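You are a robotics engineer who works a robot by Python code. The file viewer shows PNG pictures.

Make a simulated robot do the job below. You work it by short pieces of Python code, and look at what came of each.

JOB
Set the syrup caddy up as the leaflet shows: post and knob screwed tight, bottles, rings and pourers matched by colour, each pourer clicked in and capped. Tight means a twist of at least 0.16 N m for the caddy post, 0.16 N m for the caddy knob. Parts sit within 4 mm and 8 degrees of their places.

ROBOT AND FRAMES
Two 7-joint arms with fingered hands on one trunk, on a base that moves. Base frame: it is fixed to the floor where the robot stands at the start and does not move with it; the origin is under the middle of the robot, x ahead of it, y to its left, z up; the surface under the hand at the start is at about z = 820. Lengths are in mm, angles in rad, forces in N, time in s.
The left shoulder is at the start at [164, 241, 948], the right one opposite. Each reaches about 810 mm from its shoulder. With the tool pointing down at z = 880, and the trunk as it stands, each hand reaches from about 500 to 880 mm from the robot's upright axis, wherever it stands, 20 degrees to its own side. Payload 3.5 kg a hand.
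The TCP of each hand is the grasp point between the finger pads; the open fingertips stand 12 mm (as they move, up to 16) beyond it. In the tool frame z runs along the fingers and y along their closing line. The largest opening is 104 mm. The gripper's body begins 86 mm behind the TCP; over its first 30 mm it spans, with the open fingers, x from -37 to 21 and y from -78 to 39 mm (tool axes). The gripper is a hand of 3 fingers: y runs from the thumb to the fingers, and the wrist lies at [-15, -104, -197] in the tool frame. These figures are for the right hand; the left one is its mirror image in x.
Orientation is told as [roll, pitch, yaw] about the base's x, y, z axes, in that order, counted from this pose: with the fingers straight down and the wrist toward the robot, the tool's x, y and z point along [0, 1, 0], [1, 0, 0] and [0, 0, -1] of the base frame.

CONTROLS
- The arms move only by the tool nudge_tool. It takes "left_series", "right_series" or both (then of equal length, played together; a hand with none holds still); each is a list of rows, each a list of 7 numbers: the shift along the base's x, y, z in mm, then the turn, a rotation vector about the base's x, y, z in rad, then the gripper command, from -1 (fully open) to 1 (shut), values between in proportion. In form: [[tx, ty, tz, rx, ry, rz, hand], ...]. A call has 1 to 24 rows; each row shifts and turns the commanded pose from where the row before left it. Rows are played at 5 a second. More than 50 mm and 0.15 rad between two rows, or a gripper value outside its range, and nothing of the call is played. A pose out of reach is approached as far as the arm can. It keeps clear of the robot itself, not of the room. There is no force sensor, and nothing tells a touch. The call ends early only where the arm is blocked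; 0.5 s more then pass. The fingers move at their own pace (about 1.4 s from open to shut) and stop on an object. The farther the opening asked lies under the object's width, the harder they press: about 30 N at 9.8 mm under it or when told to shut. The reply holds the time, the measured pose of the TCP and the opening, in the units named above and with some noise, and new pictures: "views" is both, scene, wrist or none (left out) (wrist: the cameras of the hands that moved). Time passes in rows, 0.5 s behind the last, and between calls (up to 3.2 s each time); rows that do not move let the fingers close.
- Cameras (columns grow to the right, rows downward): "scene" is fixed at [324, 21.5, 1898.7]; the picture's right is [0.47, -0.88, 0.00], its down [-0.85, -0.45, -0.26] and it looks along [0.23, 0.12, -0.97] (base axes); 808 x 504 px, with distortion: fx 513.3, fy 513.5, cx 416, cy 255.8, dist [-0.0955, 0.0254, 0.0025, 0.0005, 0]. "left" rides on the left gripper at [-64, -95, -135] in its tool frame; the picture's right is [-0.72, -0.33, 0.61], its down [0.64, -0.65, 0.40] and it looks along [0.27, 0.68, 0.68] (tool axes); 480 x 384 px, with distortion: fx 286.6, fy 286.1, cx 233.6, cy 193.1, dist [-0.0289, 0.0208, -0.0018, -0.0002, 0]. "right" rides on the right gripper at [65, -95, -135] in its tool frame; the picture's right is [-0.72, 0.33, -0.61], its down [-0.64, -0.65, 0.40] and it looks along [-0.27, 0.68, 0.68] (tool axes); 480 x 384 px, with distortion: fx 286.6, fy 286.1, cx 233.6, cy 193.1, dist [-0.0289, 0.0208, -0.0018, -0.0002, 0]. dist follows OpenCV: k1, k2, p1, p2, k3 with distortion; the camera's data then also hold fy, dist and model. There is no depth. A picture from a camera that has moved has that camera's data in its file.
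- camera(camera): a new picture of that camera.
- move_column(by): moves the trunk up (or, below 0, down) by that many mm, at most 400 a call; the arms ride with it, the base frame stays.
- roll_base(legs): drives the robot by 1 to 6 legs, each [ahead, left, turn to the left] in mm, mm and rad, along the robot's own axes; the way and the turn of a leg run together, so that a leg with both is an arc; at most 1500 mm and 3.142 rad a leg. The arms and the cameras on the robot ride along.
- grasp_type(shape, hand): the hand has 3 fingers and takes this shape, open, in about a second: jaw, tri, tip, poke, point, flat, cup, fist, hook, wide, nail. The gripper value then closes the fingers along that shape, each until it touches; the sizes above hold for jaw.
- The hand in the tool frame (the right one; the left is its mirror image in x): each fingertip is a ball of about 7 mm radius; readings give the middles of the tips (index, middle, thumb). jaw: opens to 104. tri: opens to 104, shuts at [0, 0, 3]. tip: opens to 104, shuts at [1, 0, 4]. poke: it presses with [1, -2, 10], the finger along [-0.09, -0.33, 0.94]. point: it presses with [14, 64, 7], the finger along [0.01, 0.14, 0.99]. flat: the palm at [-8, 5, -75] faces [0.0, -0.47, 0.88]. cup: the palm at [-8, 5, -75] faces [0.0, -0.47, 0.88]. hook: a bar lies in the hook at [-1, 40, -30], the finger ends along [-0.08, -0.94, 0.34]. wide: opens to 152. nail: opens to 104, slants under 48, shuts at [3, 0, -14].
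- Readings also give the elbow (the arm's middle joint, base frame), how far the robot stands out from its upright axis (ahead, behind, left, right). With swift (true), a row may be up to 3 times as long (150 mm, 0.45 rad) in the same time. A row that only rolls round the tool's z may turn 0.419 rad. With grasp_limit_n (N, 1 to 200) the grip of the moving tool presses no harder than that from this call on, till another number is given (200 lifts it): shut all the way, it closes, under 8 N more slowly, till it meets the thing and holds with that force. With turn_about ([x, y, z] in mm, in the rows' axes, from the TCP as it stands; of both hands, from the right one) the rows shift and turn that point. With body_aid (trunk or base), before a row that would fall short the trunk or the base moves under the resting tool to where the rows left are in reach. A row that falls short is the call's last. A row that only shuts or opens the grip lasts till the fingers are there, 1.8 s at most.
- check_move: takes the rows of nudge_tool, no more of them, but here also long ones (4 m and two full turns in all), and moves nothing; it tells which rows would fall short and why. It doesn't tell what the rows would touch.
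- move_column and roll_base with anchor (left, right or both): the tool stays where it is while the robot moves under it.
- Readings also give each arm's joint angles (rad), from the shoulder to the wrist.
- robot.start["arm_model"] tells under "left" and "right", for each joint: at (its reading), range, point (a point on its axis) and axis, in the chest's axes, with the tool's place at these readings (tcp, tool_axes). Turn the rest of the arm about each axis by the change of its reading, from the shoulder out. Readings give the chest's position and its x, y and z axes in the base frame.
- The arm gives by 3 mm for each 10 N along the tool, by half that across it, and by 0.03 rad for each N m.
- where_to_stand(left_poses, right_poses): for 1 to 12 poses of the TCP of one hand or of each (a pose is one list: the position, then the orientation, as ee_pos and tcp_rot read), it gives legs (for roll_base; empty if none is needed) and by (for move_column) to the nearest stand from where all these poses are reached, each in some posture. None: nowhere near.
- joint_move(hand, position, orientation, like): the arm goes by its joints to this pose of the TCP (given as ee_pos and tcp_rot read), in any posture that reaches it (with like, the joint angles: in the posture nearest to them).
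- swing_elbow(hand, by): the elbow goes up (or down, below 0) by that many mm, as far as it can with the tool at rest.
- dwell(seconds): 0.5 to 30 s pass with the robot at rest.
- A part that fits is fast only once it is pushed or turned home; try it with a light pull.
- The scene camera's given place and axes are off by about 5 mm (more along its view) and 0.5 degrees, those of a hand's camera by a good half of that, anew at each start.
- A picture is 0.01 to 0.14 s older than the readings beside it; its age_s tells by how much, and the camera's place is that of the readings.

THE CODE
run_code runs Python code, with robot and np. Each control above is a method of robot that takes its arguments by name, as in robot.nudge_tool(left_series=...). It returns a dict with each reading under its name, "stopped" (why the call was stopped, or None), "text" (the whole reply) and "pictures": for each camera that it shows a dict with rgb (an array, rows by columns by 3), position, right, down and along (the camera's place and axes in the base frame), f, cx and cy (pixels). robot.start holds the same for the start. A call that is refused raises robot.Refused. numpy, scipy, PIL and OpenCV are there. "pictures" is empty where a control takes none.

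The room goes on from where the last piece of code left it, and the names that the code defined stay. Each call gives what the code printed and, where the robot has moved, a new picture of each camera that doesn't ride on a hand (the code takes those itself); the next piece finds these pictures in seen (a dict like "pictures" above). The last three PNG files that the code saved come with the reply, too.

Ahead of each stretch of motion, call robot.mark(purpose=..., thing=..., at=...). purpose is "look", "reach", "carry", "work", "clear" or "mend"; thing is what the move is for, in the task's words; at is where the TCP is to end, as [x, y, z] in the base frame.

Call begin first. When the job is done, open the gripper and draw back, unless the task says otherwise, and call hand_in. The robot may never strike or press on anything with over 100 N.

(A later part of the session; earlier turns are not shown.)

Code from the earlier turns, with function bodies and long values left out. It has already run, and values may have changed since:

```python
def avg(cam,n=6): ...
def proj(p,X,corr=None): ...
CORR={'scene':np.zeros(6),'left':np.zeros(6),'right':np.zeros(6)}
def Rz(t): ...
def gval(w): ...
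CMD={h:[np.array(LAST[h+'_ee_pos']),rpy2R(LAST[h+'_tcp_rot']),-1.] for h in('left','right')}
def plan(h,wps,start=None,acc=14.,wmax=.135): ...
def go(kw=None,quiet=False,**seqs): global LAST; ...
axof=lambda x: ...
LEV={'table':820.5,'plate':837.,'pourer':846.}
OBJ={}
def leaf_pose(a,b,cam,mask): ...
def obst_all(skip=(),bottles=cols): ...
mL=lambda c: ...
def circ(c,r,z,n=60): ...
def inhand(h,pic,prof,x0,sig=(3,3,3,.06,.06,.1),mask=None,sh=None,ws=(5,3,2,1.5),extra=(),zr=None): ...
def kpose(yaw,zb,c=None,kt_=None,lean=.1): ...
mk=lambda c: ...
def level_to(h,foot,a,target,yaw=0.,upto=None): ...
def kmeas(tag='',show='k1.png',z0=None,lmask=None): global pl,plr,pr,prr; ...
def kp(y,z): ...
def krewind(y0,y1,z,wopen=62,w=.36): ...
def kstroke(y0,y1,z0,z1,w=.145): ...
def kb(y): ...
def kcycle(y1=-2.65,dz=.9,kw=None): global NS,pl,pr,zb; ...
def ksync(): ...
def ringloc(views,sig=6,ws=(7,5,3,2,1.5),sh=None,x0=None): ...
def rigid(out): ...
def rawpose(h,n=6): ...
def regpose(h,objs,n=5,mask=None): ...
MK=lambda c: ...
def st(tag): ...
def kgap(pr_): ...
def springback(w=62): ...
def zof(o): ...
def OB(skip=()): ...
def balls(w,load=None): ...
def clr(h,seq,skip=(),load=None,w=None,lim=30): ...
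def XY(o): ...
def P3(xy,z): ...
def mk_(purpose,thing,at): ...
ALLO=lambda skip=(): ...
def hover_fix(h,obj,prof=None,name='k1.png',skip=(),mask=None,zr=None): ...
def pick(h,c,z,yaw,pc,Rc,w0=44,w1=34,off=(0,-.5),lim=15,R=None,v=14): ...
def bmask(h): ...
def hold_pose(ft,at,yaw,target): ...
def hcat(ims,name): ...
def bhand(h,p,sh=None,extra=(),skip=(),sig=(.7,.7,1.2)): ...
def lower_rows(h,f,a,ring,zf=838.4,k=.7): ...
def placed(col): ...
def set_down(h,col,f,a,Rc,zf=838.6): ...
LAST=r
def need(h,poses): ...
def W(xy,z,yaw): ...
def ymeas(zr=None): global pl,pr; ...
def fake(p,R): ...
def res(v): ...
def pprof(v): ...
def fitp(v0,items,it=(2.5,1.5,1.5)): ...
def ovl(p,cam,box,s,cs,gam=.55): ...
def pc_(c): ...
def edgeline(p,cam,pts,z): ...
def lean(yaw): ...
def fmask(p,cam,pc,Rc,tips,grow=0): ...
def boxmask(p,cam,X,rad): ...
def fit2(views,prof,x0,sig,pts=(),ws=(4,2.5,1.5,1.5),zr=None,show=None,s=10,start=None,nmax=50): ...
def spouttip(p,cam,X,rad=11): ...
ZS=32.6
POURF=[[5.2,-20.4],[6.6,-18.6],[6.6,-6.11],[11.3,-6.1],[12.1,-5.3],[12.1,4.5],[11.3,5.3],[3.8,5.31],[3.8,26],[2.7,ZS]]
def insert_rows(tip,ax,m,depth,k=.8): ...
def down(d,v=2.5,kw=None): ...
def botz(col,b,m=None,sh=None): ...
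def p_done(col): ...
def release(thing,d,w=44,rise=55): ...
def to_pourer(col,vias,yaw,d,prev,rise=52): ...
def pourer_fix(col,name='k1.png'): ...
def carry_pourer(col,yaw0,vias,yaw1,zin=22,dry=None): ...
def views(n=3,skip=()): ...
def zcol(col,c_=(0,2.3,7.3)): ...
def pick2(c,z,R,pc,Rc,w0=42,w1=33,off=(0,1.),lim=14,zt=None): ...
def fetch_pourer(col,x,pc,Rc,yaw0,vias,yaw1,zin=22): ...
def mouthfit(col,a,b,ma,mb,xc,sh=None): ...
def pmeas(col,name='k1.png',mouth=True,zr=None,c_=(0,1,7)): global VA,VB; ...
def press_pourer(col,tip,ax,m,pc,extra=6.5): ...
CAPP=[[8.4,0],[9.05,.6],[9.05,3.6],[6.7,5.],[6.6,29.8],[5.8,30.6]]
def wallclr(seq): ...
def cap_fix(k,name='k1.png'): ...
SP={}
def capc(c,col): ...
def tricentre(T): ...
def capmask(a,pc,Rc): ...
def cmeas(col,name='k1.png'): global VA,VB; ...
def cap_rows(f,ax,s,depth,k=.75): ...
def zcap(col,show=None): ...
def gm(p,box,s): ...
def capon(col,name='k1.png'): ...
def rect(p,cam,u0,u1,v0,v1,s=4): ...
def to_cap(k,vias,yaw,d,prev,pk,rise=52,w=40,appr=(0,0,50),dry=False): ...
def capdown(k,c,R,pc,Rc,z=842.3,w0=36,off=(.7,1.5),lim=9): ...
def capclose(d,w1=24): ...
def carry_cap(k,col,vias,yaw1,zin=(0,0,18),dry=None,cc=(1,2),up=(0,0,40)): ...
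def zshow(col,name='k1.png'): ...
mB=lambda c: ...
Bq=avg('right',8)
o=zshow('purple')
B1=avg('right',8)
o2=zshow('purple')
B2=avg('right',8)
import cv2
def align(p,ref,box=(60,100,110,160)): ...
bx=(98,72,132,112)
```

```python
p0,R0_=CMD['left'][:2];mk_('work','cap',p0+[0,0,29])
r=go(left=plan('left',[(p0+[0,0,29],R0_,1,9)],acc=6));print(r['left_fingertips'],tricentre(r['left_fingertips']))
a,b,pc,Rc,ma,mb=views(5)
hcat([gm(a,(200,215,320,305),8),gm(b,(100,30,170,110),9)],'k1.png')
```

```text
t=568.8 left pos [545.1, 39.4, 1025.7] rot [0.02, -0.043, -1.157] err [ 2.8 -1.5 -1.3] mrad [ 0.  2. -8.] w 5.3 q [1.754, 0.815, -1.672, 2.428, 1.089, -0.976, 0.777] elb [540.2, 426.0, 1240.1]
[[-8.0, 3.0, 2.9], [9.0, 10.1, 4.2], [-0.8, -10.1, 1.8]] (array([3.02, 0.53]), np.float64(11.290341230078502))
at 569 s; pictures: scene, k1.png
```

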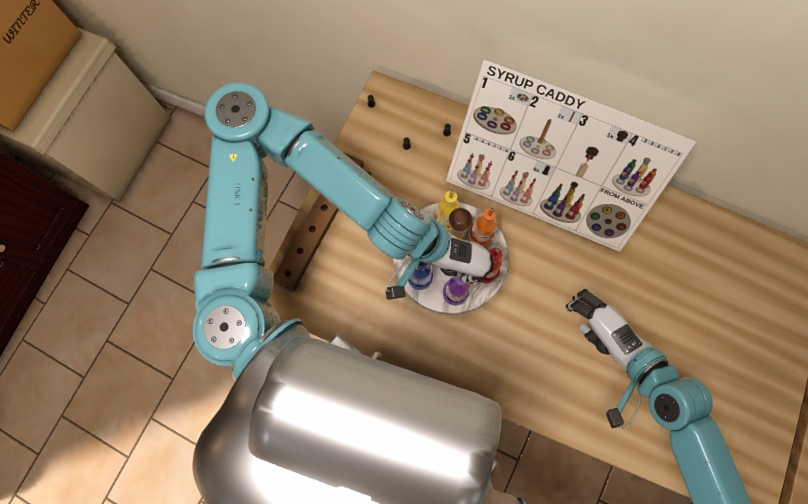

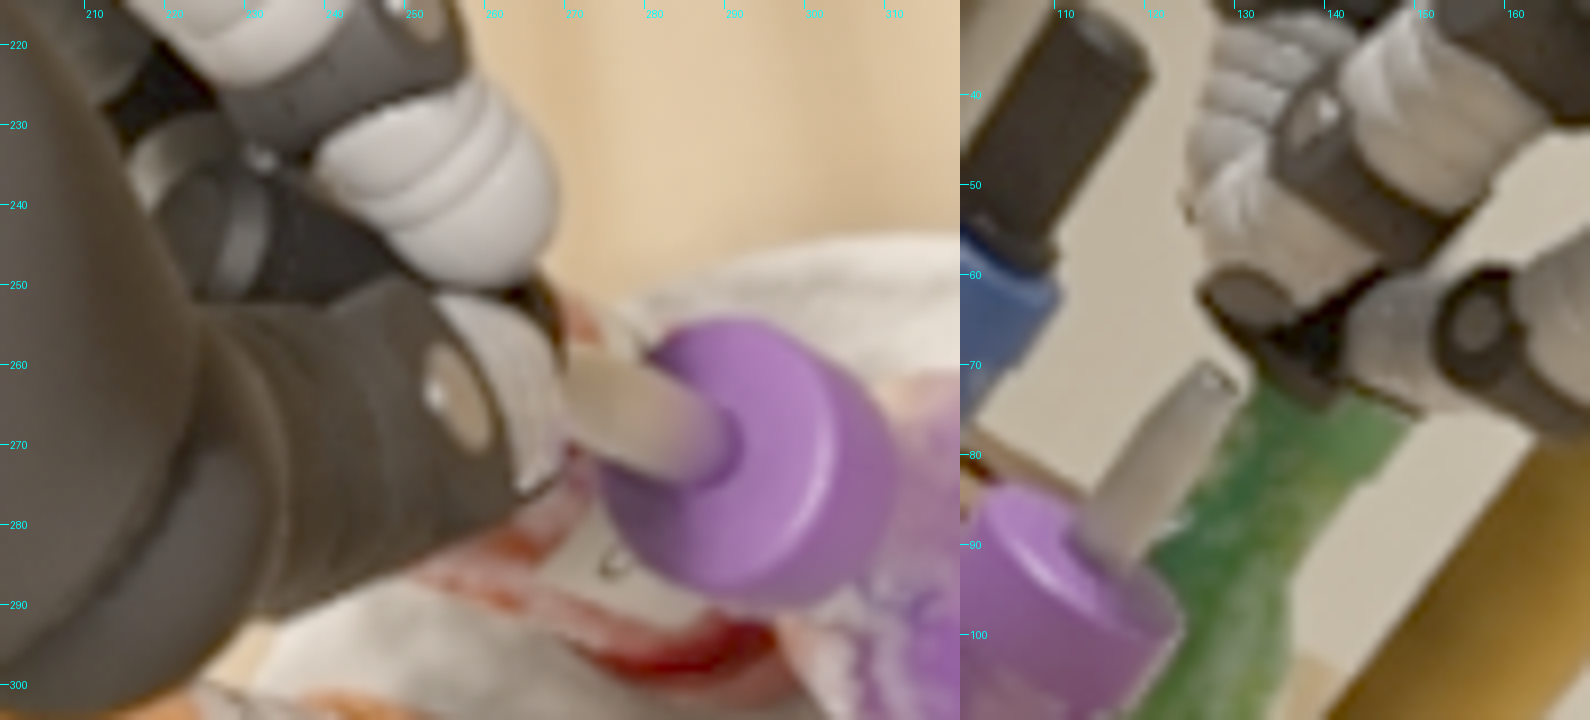

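```python
def cmeas(col,name='k1.png',z0=3.3,rv=True):
    global VA,VB
    a,b,pc,Rc,ma,mb=views(4);VA,VB=a,b;sh=[];x=None;cc=tricentre(LAST['left_fingertips'])[0]
    CM=[[r_,z-19] for r_,z in CAPP];c0=pc+Rc@[cc[0],cc[1],z0]
    for ws in ((4,3),(2,1.5)):x,n,e=fit2([(a,'left',capmask(a,pc,Rc))]+([(b,'right',mb)] if rv else []),CM,c0,(1.2,1.2,1.5,.06,.06,.1) if rv else (.8,.8,.8,.04,.04,.1),ws=ws,start=x,show=sh if ws[0]==2 else None)
    ax=axof(x);ax=ax/np.linalg.norm(ax);f=x[:3]-19*ax
    print('cap foot',f,'tilt',x[3:5]*1000,n,round(e,2),'| tool',Rc.T@(x[:3]-pc),Rc.T@ax,'tcp-cmd',pc-CMD['left'][0],'pc',pc)
    ca=boxmask(a,'left',f,10.5);cb_=boxmask(b,'right',f+2*ax,10);y=None
    for ws in ((4,3),(2,1.5)):y,n,e=fit2([(a,'left',lambda c:ma(c)&ca(c)),(b,'right',lambda c:mb(c)&cb_(c))],POURF[3:],SP[col],(2,2,.7,.004,.004,.1),ws=ws,start=y,show=sh if ws[0]==2 else None,zr=(-4,40))
    s=y[:3]+ZS*axof(y);print('spout tip',s,y[:3]-SP[col],n,round(e,2),'cap-spout',f-s)
    hcat(sh,name);return f,ax,s,pc,Rc
f,ax,s,pc,Rc=cmeas('purple',z0=-3)
```

```text
cap foot [ 547.33   41.49 1007.46] tilt [28.4  11.86] [16, 20] 0.27 | tool [ 4.37  0.4  -1.43] [ 0.05  0.04 -1.  ] tcp-cmd [ 1.44 -0.6  -2.1 ] pc [ 543.76   40.27 1024.93]
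spout tip [ 545.19   41.37 1002.64] [-0.18  0.16  0.1 ] [53, 49] 0.28 cap-spout [2.14 0.12 4.82]
at 569 s; pictures: k1.png
```

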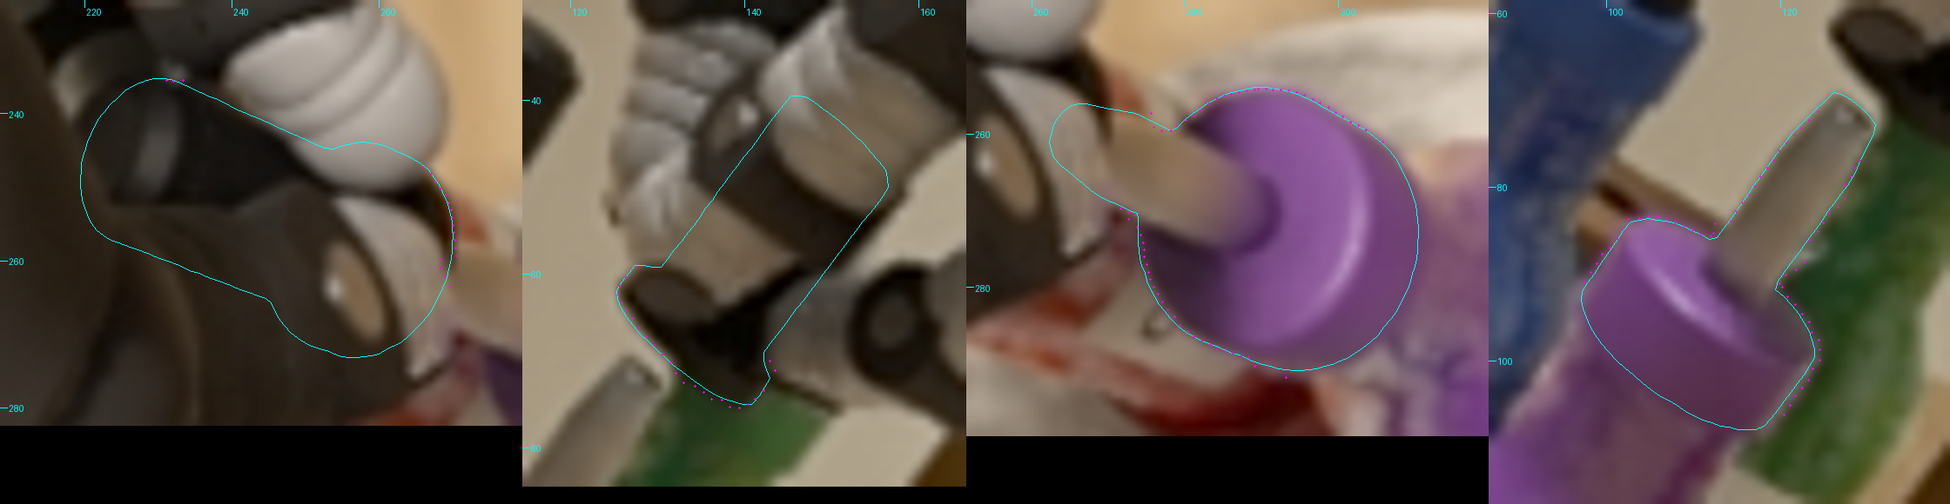

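```python
mk_('work','cap',P3(s[:2],991))
r=go(left=cap_rows(f,ax,s,27.3+6,k=.3));print(r['left_fingertips'])
a,b,pc,Rc,ma,mb=views(4);print(pc-CMD['left'][0])
hcat([gm(a,(200,215,320,305),8),gm(b,(85,60,155,140),9)],'k1.png')
```

```text
t=571.0 left pos [541.4, 37.8, 991.5] rot [0.029, -0.047, -1.16] err [ 1.4 -2.9  2.6] mrad [ -4.   0. -10.] w 7.2 q [1.672, 0.799, -1.731, 2.426, 0.929, -0.958, 0.82] elb [543.3, 424.1, 1215.9]
[[-8.1, 2.8, 1.7], [10.6, 8.7, 2.8], [-0.4, -11.7, 2.5]]
[ 0.66 -2.16  2.11]
at 571 s; pictures: scene, k1.png
```

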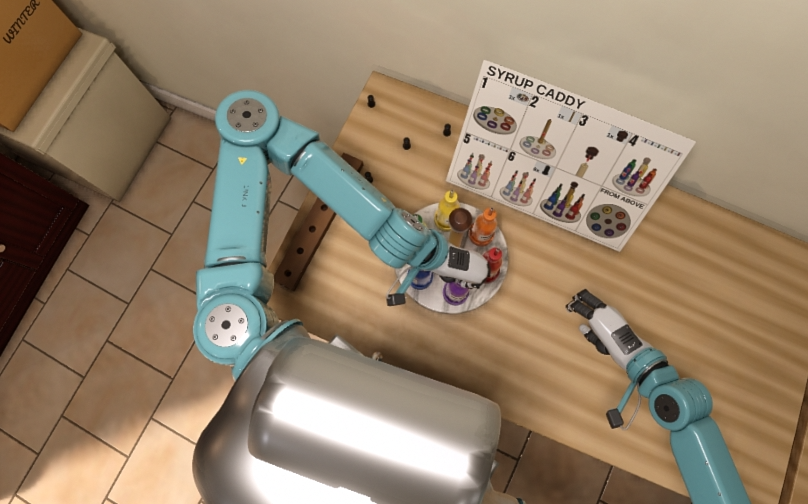

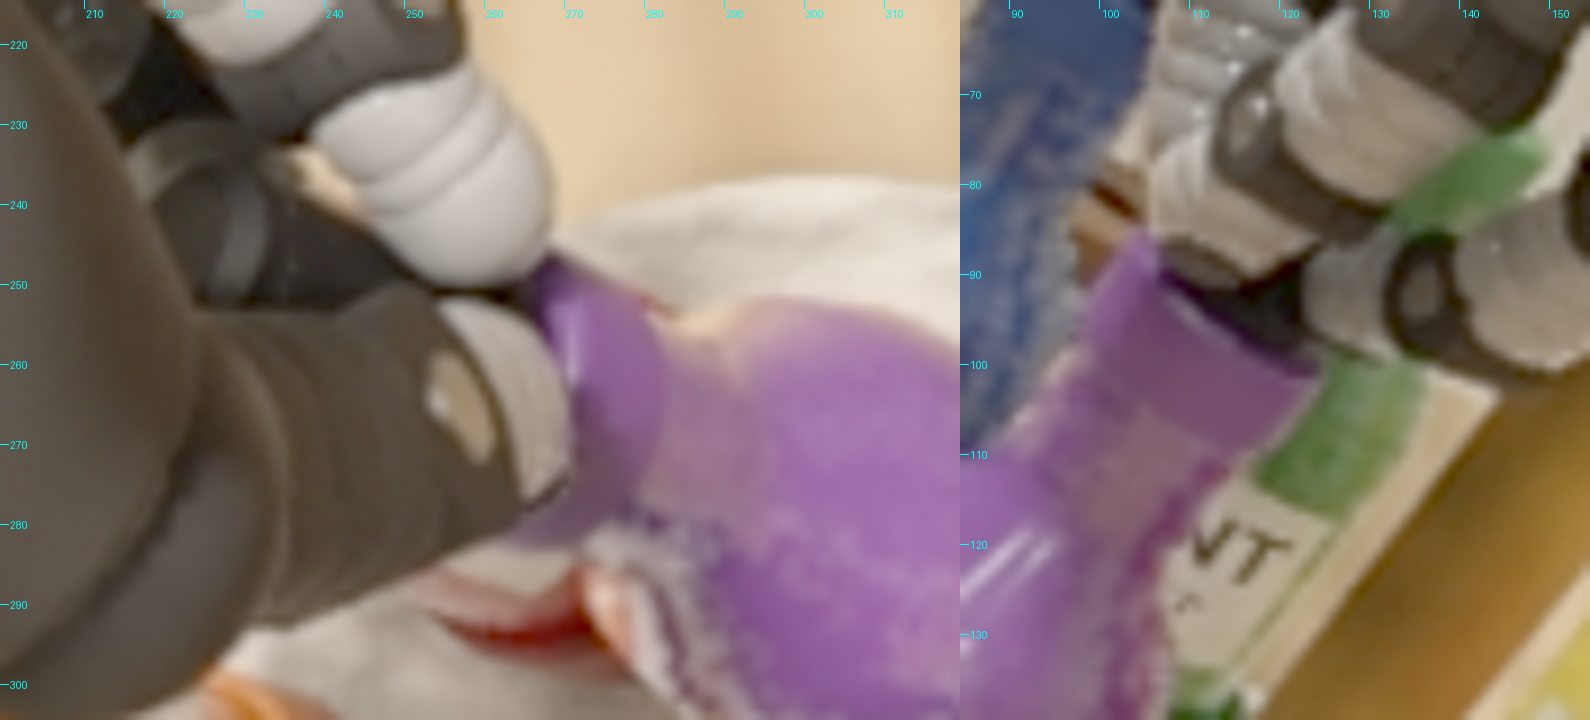

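```python
print(LEV)
ps=avg('scene',5)
im=ovl(ps,'scene',(320,80,470,230),6,[(np.array([[x_,y_,844.] for x_ in range(600,781,20) for y_ in range(300,441,20)]),'cyan'),(np.array([[700,360,844.]]),'red')]+[(np.array([P3(XY(k),820),P3(XY(k),851)]),'yellow') for k in ('c1','c2','c3','c4')],gam=.8);im.save('k1.png')
```

```text
{'table': np.float64(819.9718089757421), 'plate': np.float64(839.1350746644345), 'pourer': 844.6, 'postfoot': 842.4, 'knobfoot': 1042.6, 'inring': 840.2, 'onneck': 964.1, 'oncollar': 974.9}
at 571 s; pictures: k1.png
```

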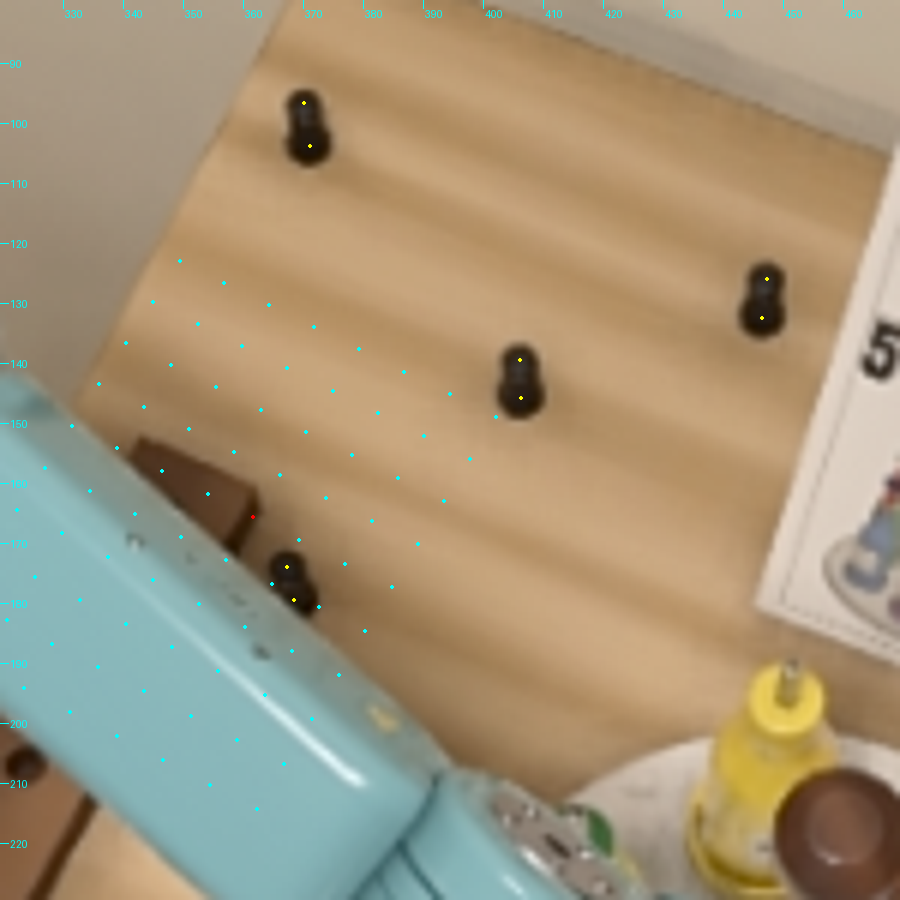

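```python
OBJ['c5']=['cap','oncollar',np.array([545.2,41.3])]
V=[(np.array([528,100,1050.]),lean(-1.4),gval(40),40,25),(np.array([560,235,1042.]),lean(-1.15),gval(40),45,50)]
to_cap('c4',V,-.38,-4.2,'purple','c5',rise=54,appr=(-12,-8,50),dry=True)
r=to_cap('c4',V,-.38,-4.2,'purple','c5',rise=54,appr=(-12,-8,50))
x,pc,Rc=cap_fix('c4');print(LAST['left_fingertips'])
b=avg('right',4);gm(b,(60,0,200,130),7).save('k2.png')
```

```text
17 {'knob': (28, 0, 10), 'B_purple_n': (23, 0, 0), 'P_purple': (13, 0, 0), 'P_purple_s': (13, 0, 0), 'c5': (9, 0, 0), 'P_blue_s': (29, 6, 3), 'c6': (28, 6, 3), 'c4': (19, 16, 7)} 237 wall 202 every row is in reach
17 {'knob': (28, 0, 10), 'B_purple_n': (23, 0, 0), 'P_purple': (13, 0, 0), 'P_purple_s': (13, 0, 0), 'c5': (9, 0, 0), 'P_blue_s': (29, 6, 3), 'c6': (28, 6, 3), 'c4': (19, 16, 7)} 237 wall 202 every row is in reach
t=576.7 left pos [691.5, 332.4, 870.2] rot [0.034, -0.038, -0.385] err [ 5.2 -4.  -2.8] mrad [-5.  4. -5.] w 40.3 q [1.546, 1.405, -1.976, 1.984, 0.723, -0.539, 0.84] elb [404.5, 540.1, 1200.7]
c4 [685.57 336.83 820.08] shift [-0.7   0.41] [74] 0.12 | tcp-cmd [ 3.34 -2.25 -2.9 ]
[[-8.7, 27.7, 3.4], [8.1, 26.6, 4.9], [-0.3, -27.9, 3.1]]
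at 577 s; pictures: scene, k1.png, k2.png
```

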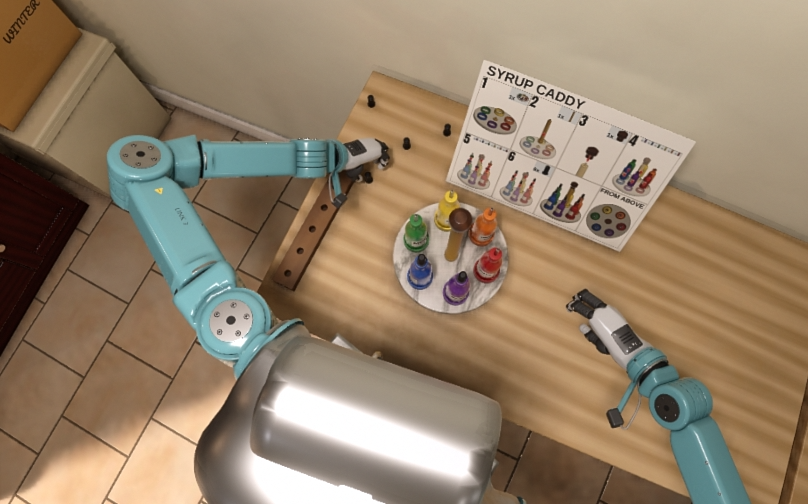

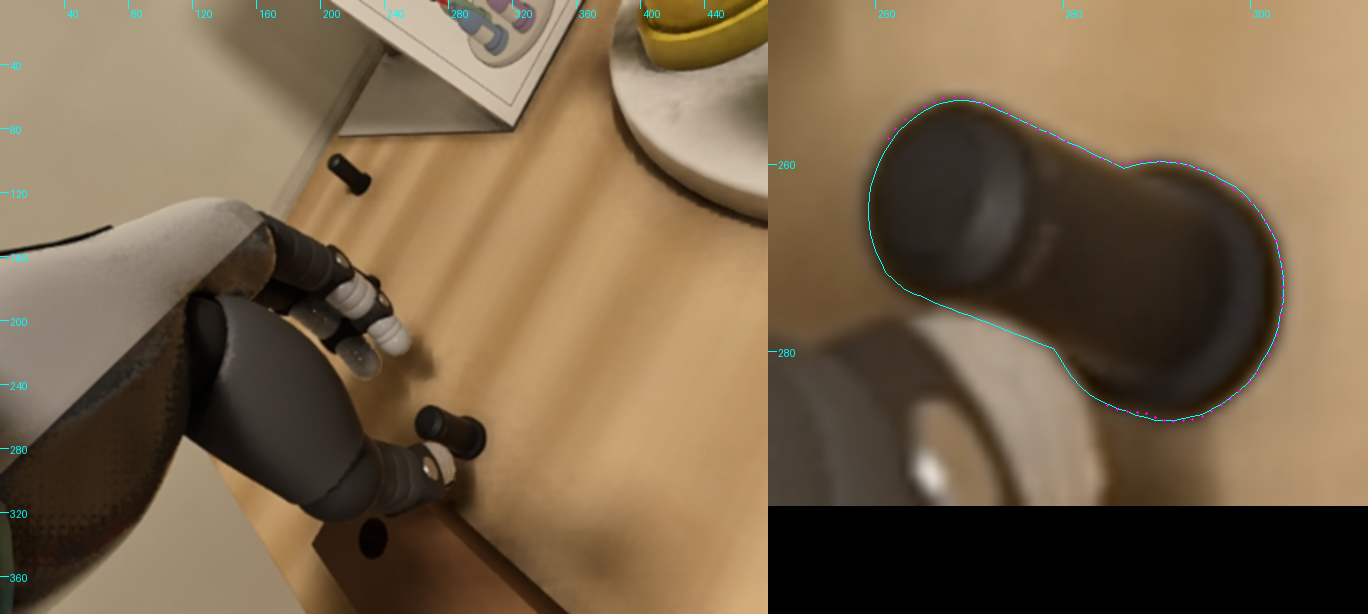

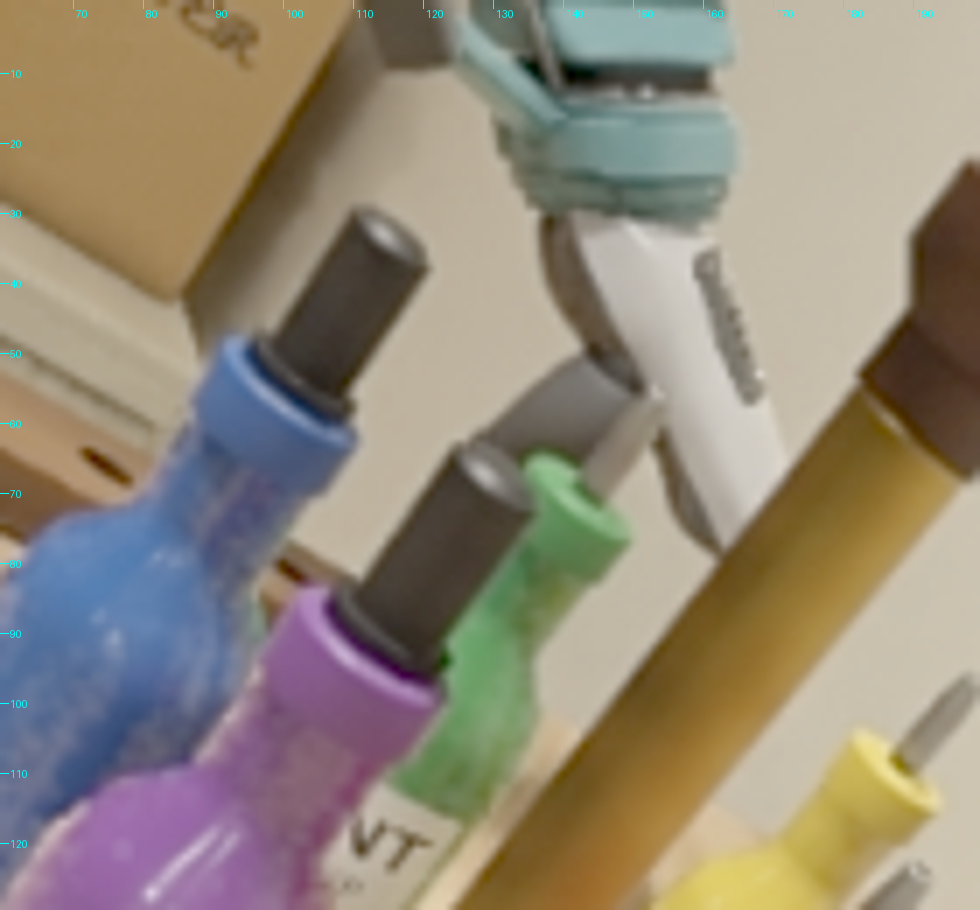

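```python
d=capdown('c4',x,lean(-.38),pc,Rc,off=(-.6,.3),w0=35)
assert np.abs(d).max()<4.5
r=capclose(d)
V4=[(np.array([655,270,990.]),lean(-.6),1,42,50)]
try: carry_cap('c4','green',V4,-.78,zin=(4,14,16),dry=list(CMD['left']),up=(0,-3,36))
except AssertionError: print('no')
a=avg('left',4);gm(a,(205,205,305,300),7).save('k2.png')
```

```text
t=578.0 left pos [684.9, 336.6, 842.4] rot [0.04, -0.042, -0.379] err [-0.6 -0.9  0.1] mrad [-1. -2.  1.] w 32.0 q [1.449, 1.379, -1.967, 1.951, 0.553, -0.494, 0.986] elb [407.4, 539.1, 1191.1]
c4 [685.2  337.22 820.03] shift [-0.37  0.38] [58] 0.11 | tcp-cmd [-0.8   0.44  0.02]
cap in tool [-0.62  0.59  3.01] z 842.334533250399 [[-8.2, 22.7, 3.8], [9.1, 23.0, 4.8], [0.6, -21.4, 3.6]]
trim [ 0.26 -0.12 -0.03]
t=580.5 left pos [684.9, 336.7, 842.5] rot [0.04, -0.042, -0.379] err [-0.6 -0.8  0.2] mrad [-1. -2.  1.] w 5.4 q [1.449, 1.381, -1.967, 1.951, 0.553, -0.494, 0.986] elb [407.4, 539.1, 1191.1]
[[-9.3, 8.8, 3.8], [8.1, 9.4, 4.2], [-1.3, -12.1, 2.8]] (array([-0.3 ,  0.27]), np.float64(12.406391908853113))
12 {'P_green_s': (-1, 11, 17), 'knob': (20, 11, 5), 'P_green': (22, 11, 17)} 248 wall 211 every row is in reach
at 581 s; pictures: scene, k1.png, k2.png
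```

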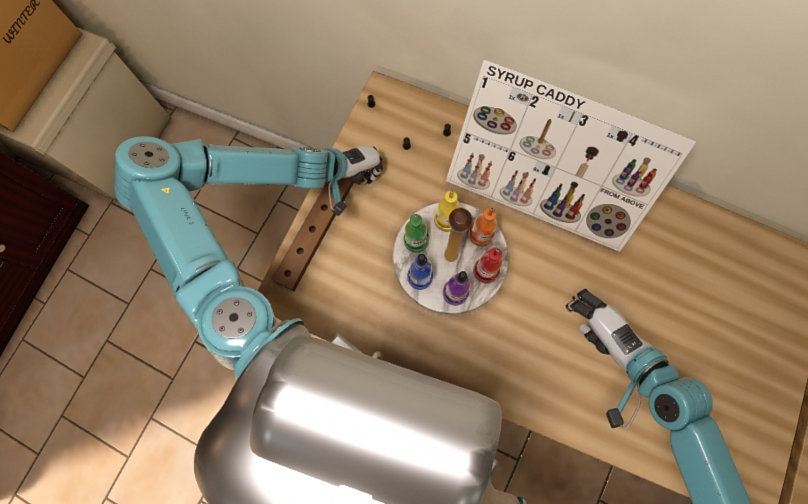

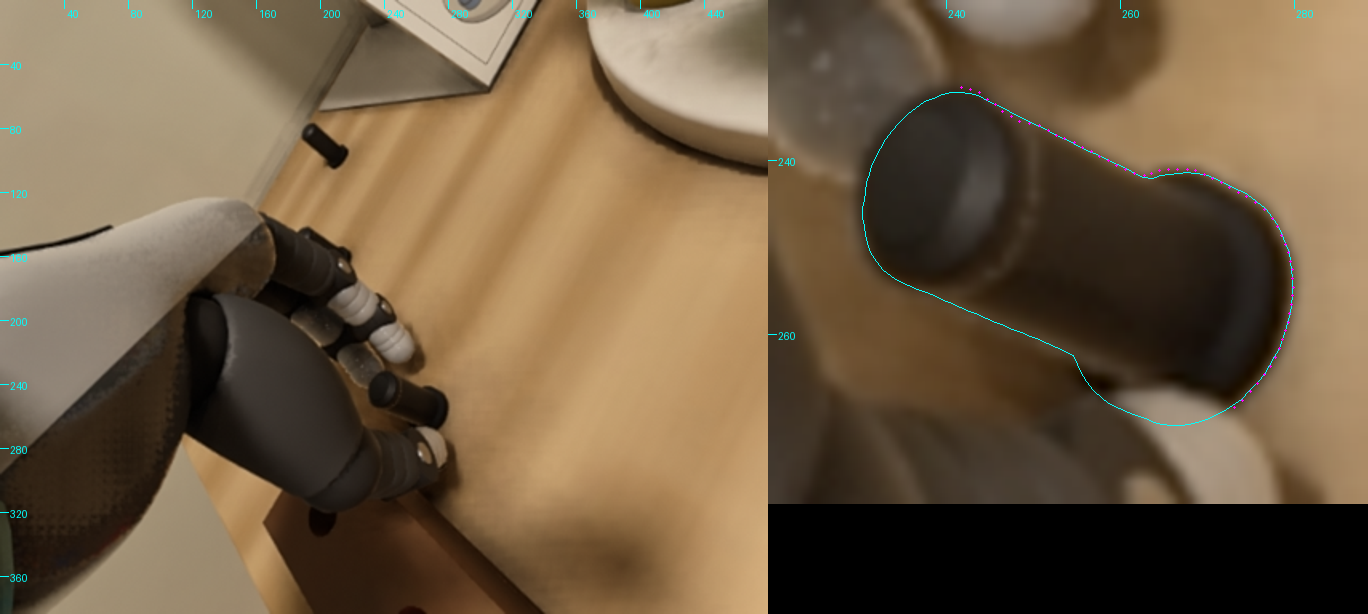

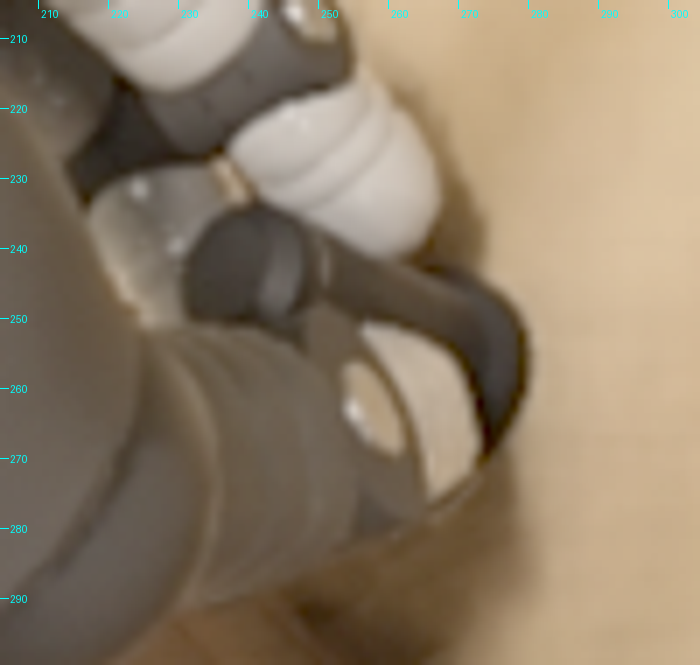

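```python
f,ax,s,pc,Rc=carry_cap('c4','green',V4,-.78,zin=(4,14,16),up=(0,-3,36),cc=(0,.7))
```

```text
12 {'P_green_s': (-1, 11, 17), 'knob': (20, 11, 5), 'P_green': (22, 11, 17)} 250 wall 211 every row is in reach
t=583.3 left pos [603.1, 170.1, 1034.6] rot [0.042, -0.044, -0.775] err [-1.9 -1.6  0.8] mrad [-1. -4.  5.] w 4.7 q [1.813, 1.267, -1.693, 2.47, 1.129, -1.009, 0.721] elb [441.3, 517.9, 1232.4]
[[-8.8, 7.8, 3.6], [8.9, 9.0, 4.0], [-0.1, -10.8, 2.5]] (array([0.56, 0.84]), np.float64(11.66325189350985))
cap foot [ 603.59  171.06 1009.81] tilt [ 36.27 -31.08] [53, 15] 0.29 | tool [0.67 1.47 5.03] [ 0.04  0.09 -1.  ] tcp-cmd [-2.53 -0.66 -0.07] pc [ 602.48  171.02 1033.72]
spout tip [ 605.41  170.85 1001.91] [-0.36 -0.27 -0.11] [45, 46] 0.18 cap-spout [-1.81  0.21  7.9 ]
at 583 s; pictures: scene, k1.png
```

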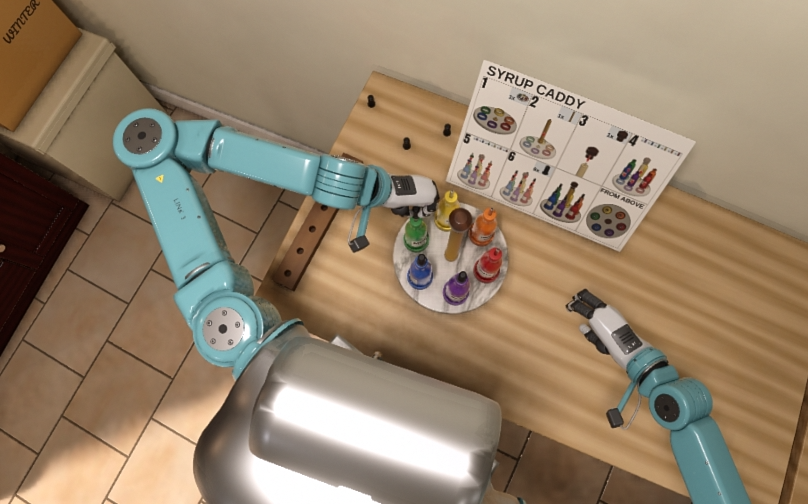

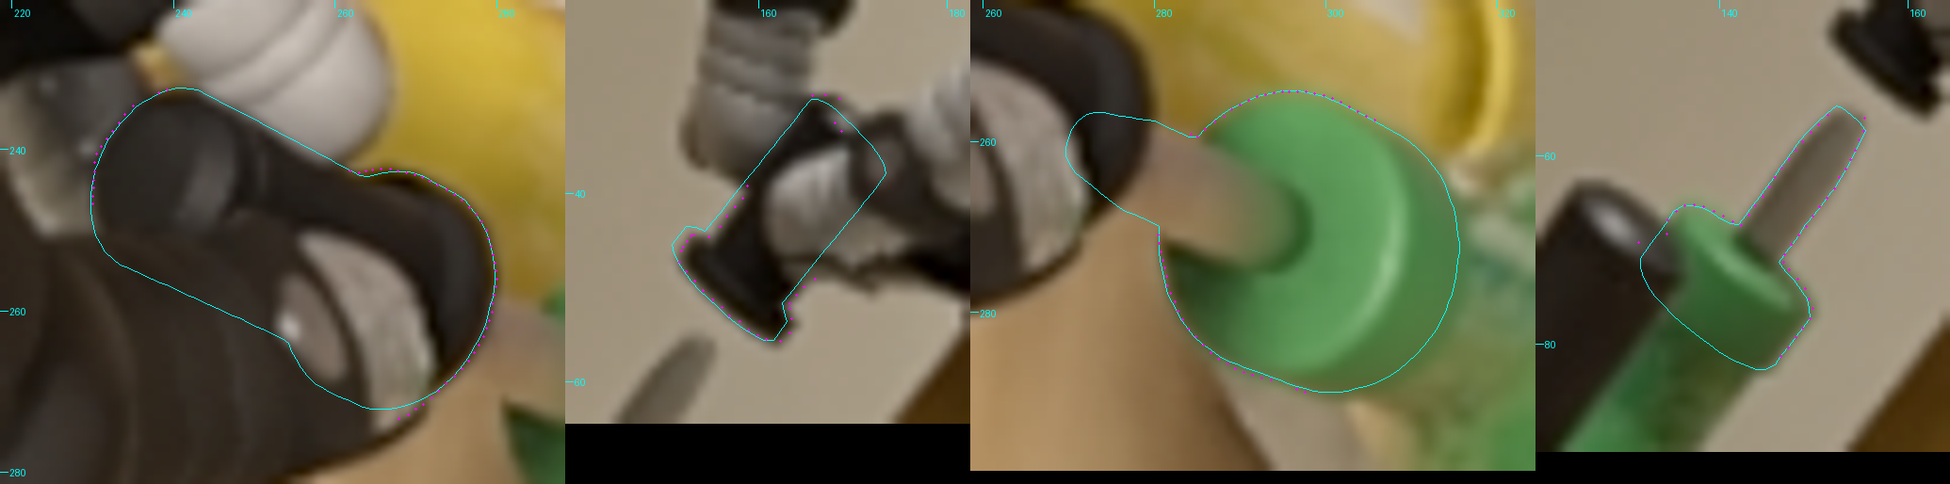

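```python
def cap_press(col,f,ax,s,pc,k=.6,extra=6):
    g0=pc[2]-CMD['left'][0][2];mk_('work','cap',P3(s[:2],996))
    r=go(left=cap_rows(f,ax,s,27.3+extra,k=k));print(r['left_fingertips'])
    a,b,pc,Rc,ma,mb=views(4);g=pc[2]-CMD['left'][0][2]-g0;print('give',round(g,1),'tcp above collar',round(pc[2]-s[2]+27.3,1))
    u=proj(b,np.array([P3(s[:2],980)]),CORR['right'])[0].astype(int)
    hcat([gm(a,(200,215,320,305),8),gm(b,(u[0]-30,max(0,u[1]-40),u[0]+40,max(0,u[1]-40)+80),9)],'k1.png');return g
g=cap_press('green',f,ax,s,pc)
```

```text
t=585.8 left pos [606.1, 170.7, 999.2] rot [0.048, -0.077, -0.777] err [-0.2 -1.2  6.6] mrad [ -2. -10.   4.] w 5.0 q [1.763, 1.283, -1.806, 2.475, 0.934, -0.908, 0.78] elb [439.1, 521.5, 1223.3]
[[-8.8, 7.8, 3.6], [9.4, 9.2, 2.9], [-0.1, -10.8, 2.5]]
give 5.7 tcp above collar 23.7
at 586 s; pictures: scene, k1.png
```

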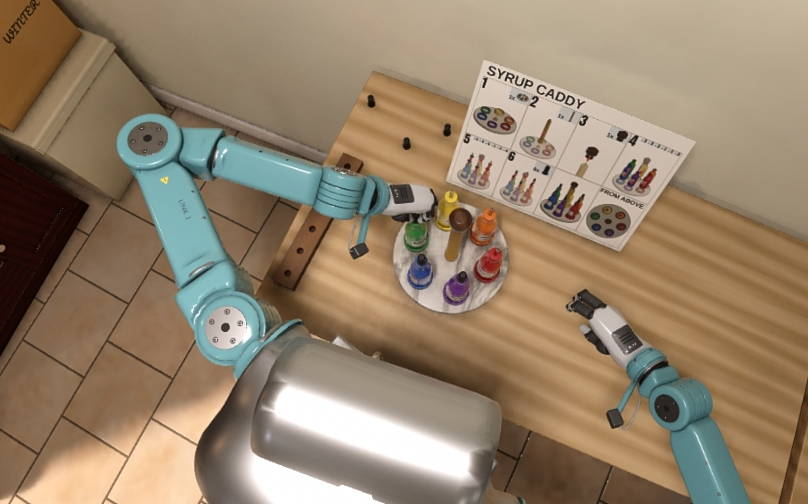

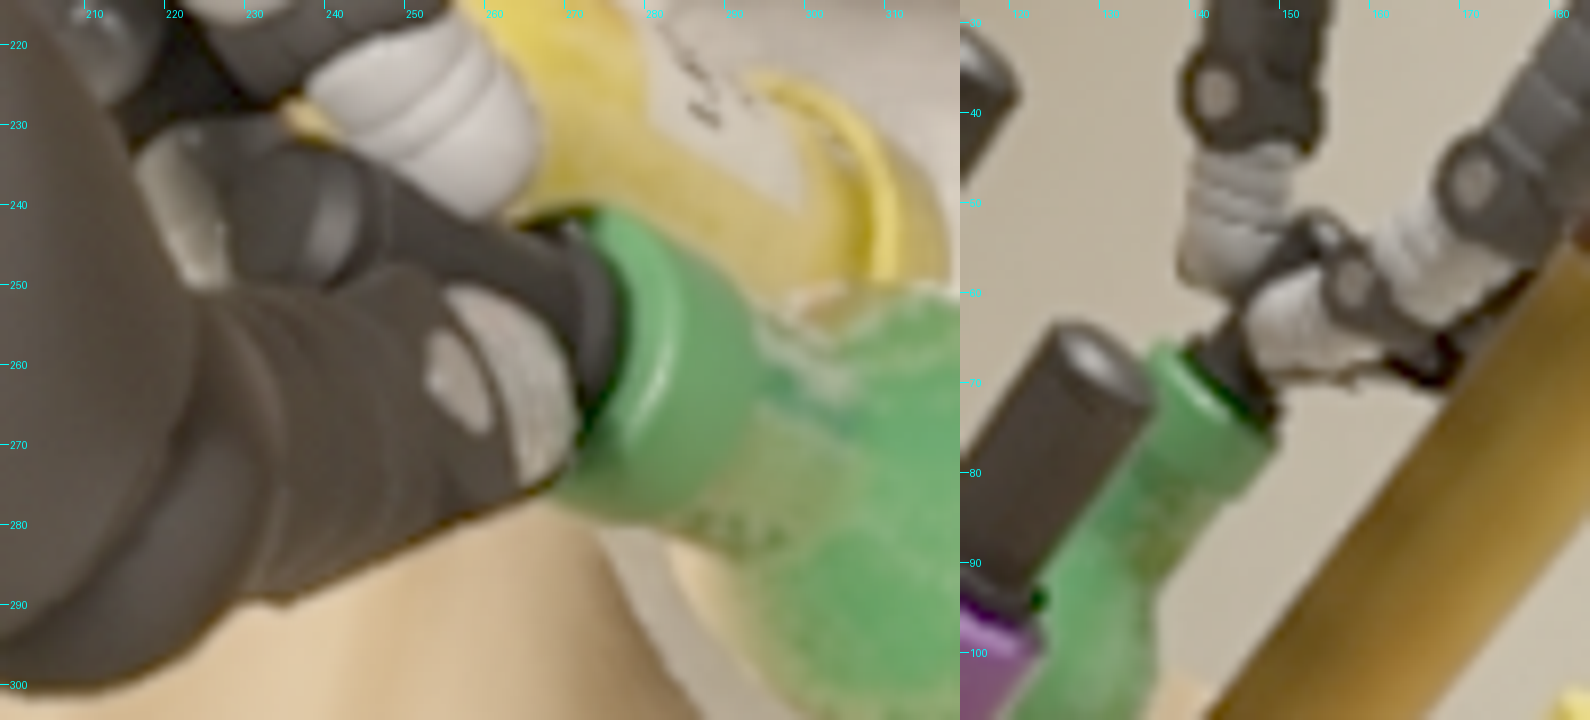

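```python
a,b,pc,Rc,ma,mb=views(6);ims=[]
mb2=lambda c:mb(c)&(c[:,0]>135)
for gap in (0,1,2):
    prof=[[11.3,-11.4],[12.1,-10.6],[12.1,-.8],[11.3,-.01],[3.8,0]]+[[r_,z+gap+.01] for r_,z in CAPP]
    x=None;sh=[]
    for ws in ((3,2),(1.5,1.2)):x,n,e=fit2([(a,'left',capmask(a,pc,Rc)),(b,'right',mb2)],prof,P3(s[:2],974.7),(1.5,1.5,1,.015,.015,.002),ws=ws,start=x,show=sh if ws[0]==1.5 else None,zr=(-10.7,40))
    print(gap,x[:5],n,round(e,3));ims+=sh
hcat(ims[0::2],'k1.png');hcat(ims[1::2],'k2.png')
```

```text
0 [605.64 169.85 975.11   0.02  -0.03] [48, 26] 0.186
1 [605.69 170.08 975.5    0.04  -0.  ] [55, 27] 0.231
2 [605.71 170.08 974.98   0.03  -0.  ] [57, 29] 0.185
at 586 s; pictures: k1.png, k2.png
```

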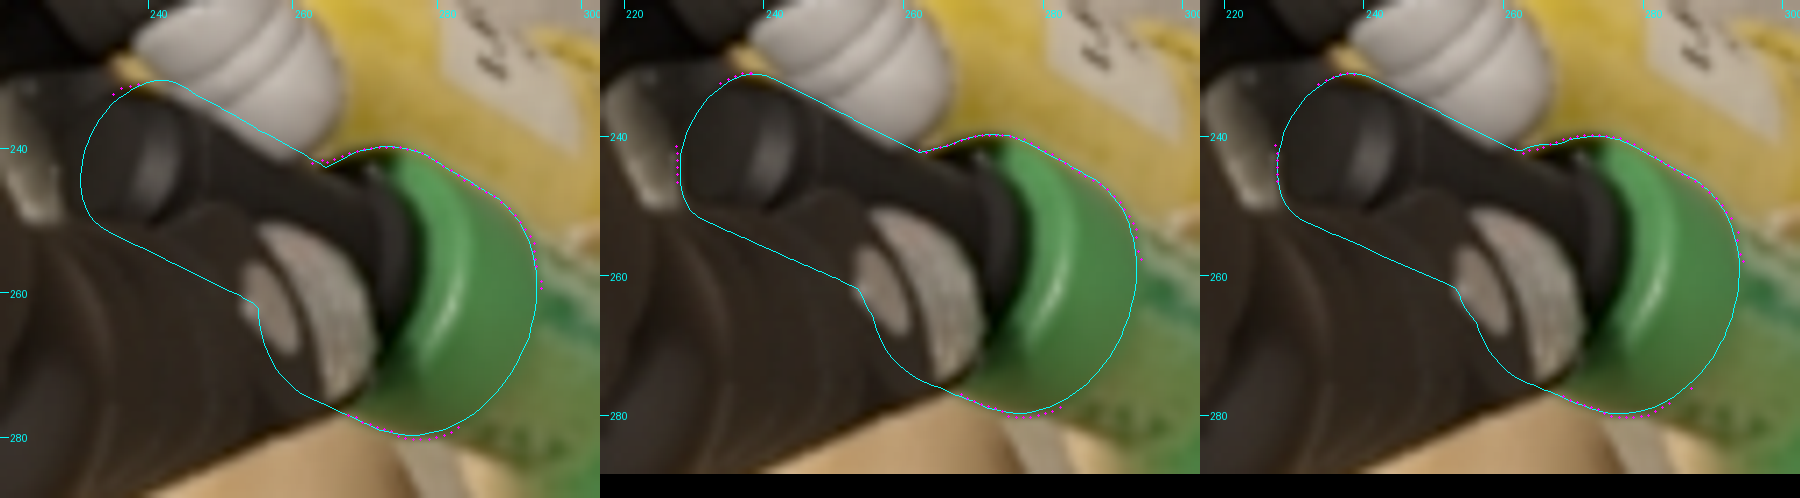

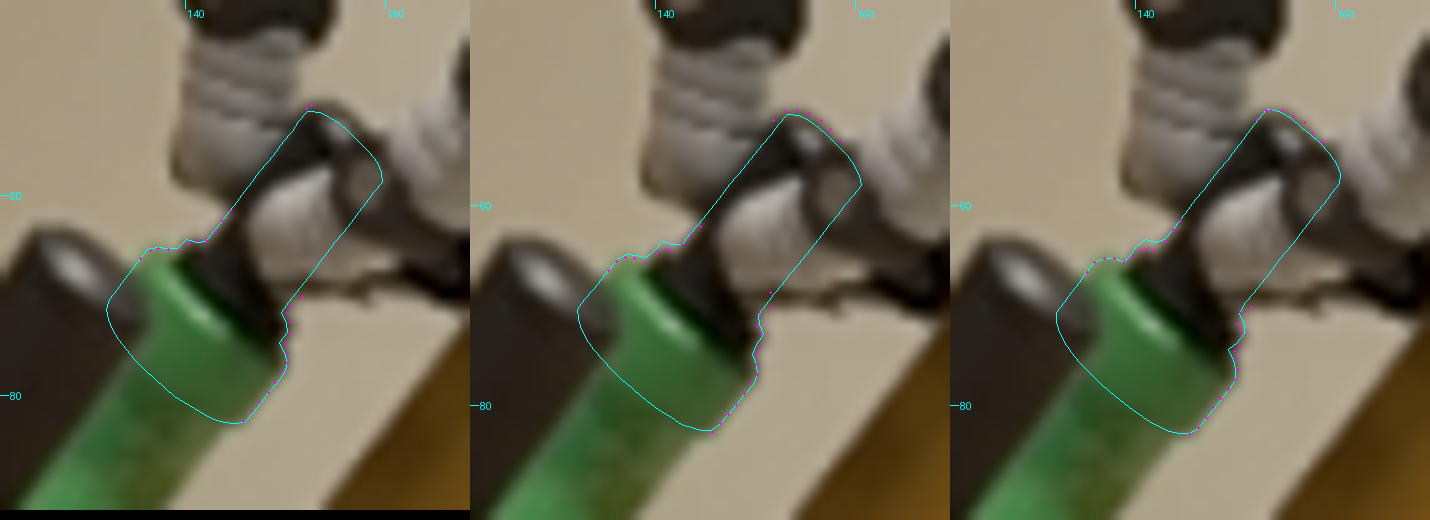

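```python
A0,B0,pc0=a,b,pc.copy();z0c=CMD['left'][0][2]
r=down(6,2,kw=dict(grasp_limit_n=16));print(r['left_fingertips'])
a,b,pc,Rc,ma,mb=views(6);print('hand sank',pc0[2]-pc[2],'give',pc[2]-CMD['left'][0][2])
hcat([gm(A0,(215,222,300,290),11),gm(a,(215,222,300,290),11)],'k1.png')
hcat([gm(B0,(128,45,168,90),18),gm(b,(128,45,168,90),18)],'k2.png')
```

```text
t=586.8 left pos [605.9, 171.1, 993.3] rot [0.047, -0.081, -0.779] err [-0.4 -0.8  6.7] mrad [ -5. -12.   1.] w 7.1 q [1.749, 1.281, -1.81, 2.473, 0.909, -0.901, 0.789] elb [442.6, 526.3, 1221.1]
[[-9.4, 7.7, 2.4], [9.8, 7.6, 3.1], [-0.2, -9.0, 1.9]]
hand sank 4.743578542723753 give 6.916754578546147
at 587 s; pictures: scene, k1.png, k2.png
```

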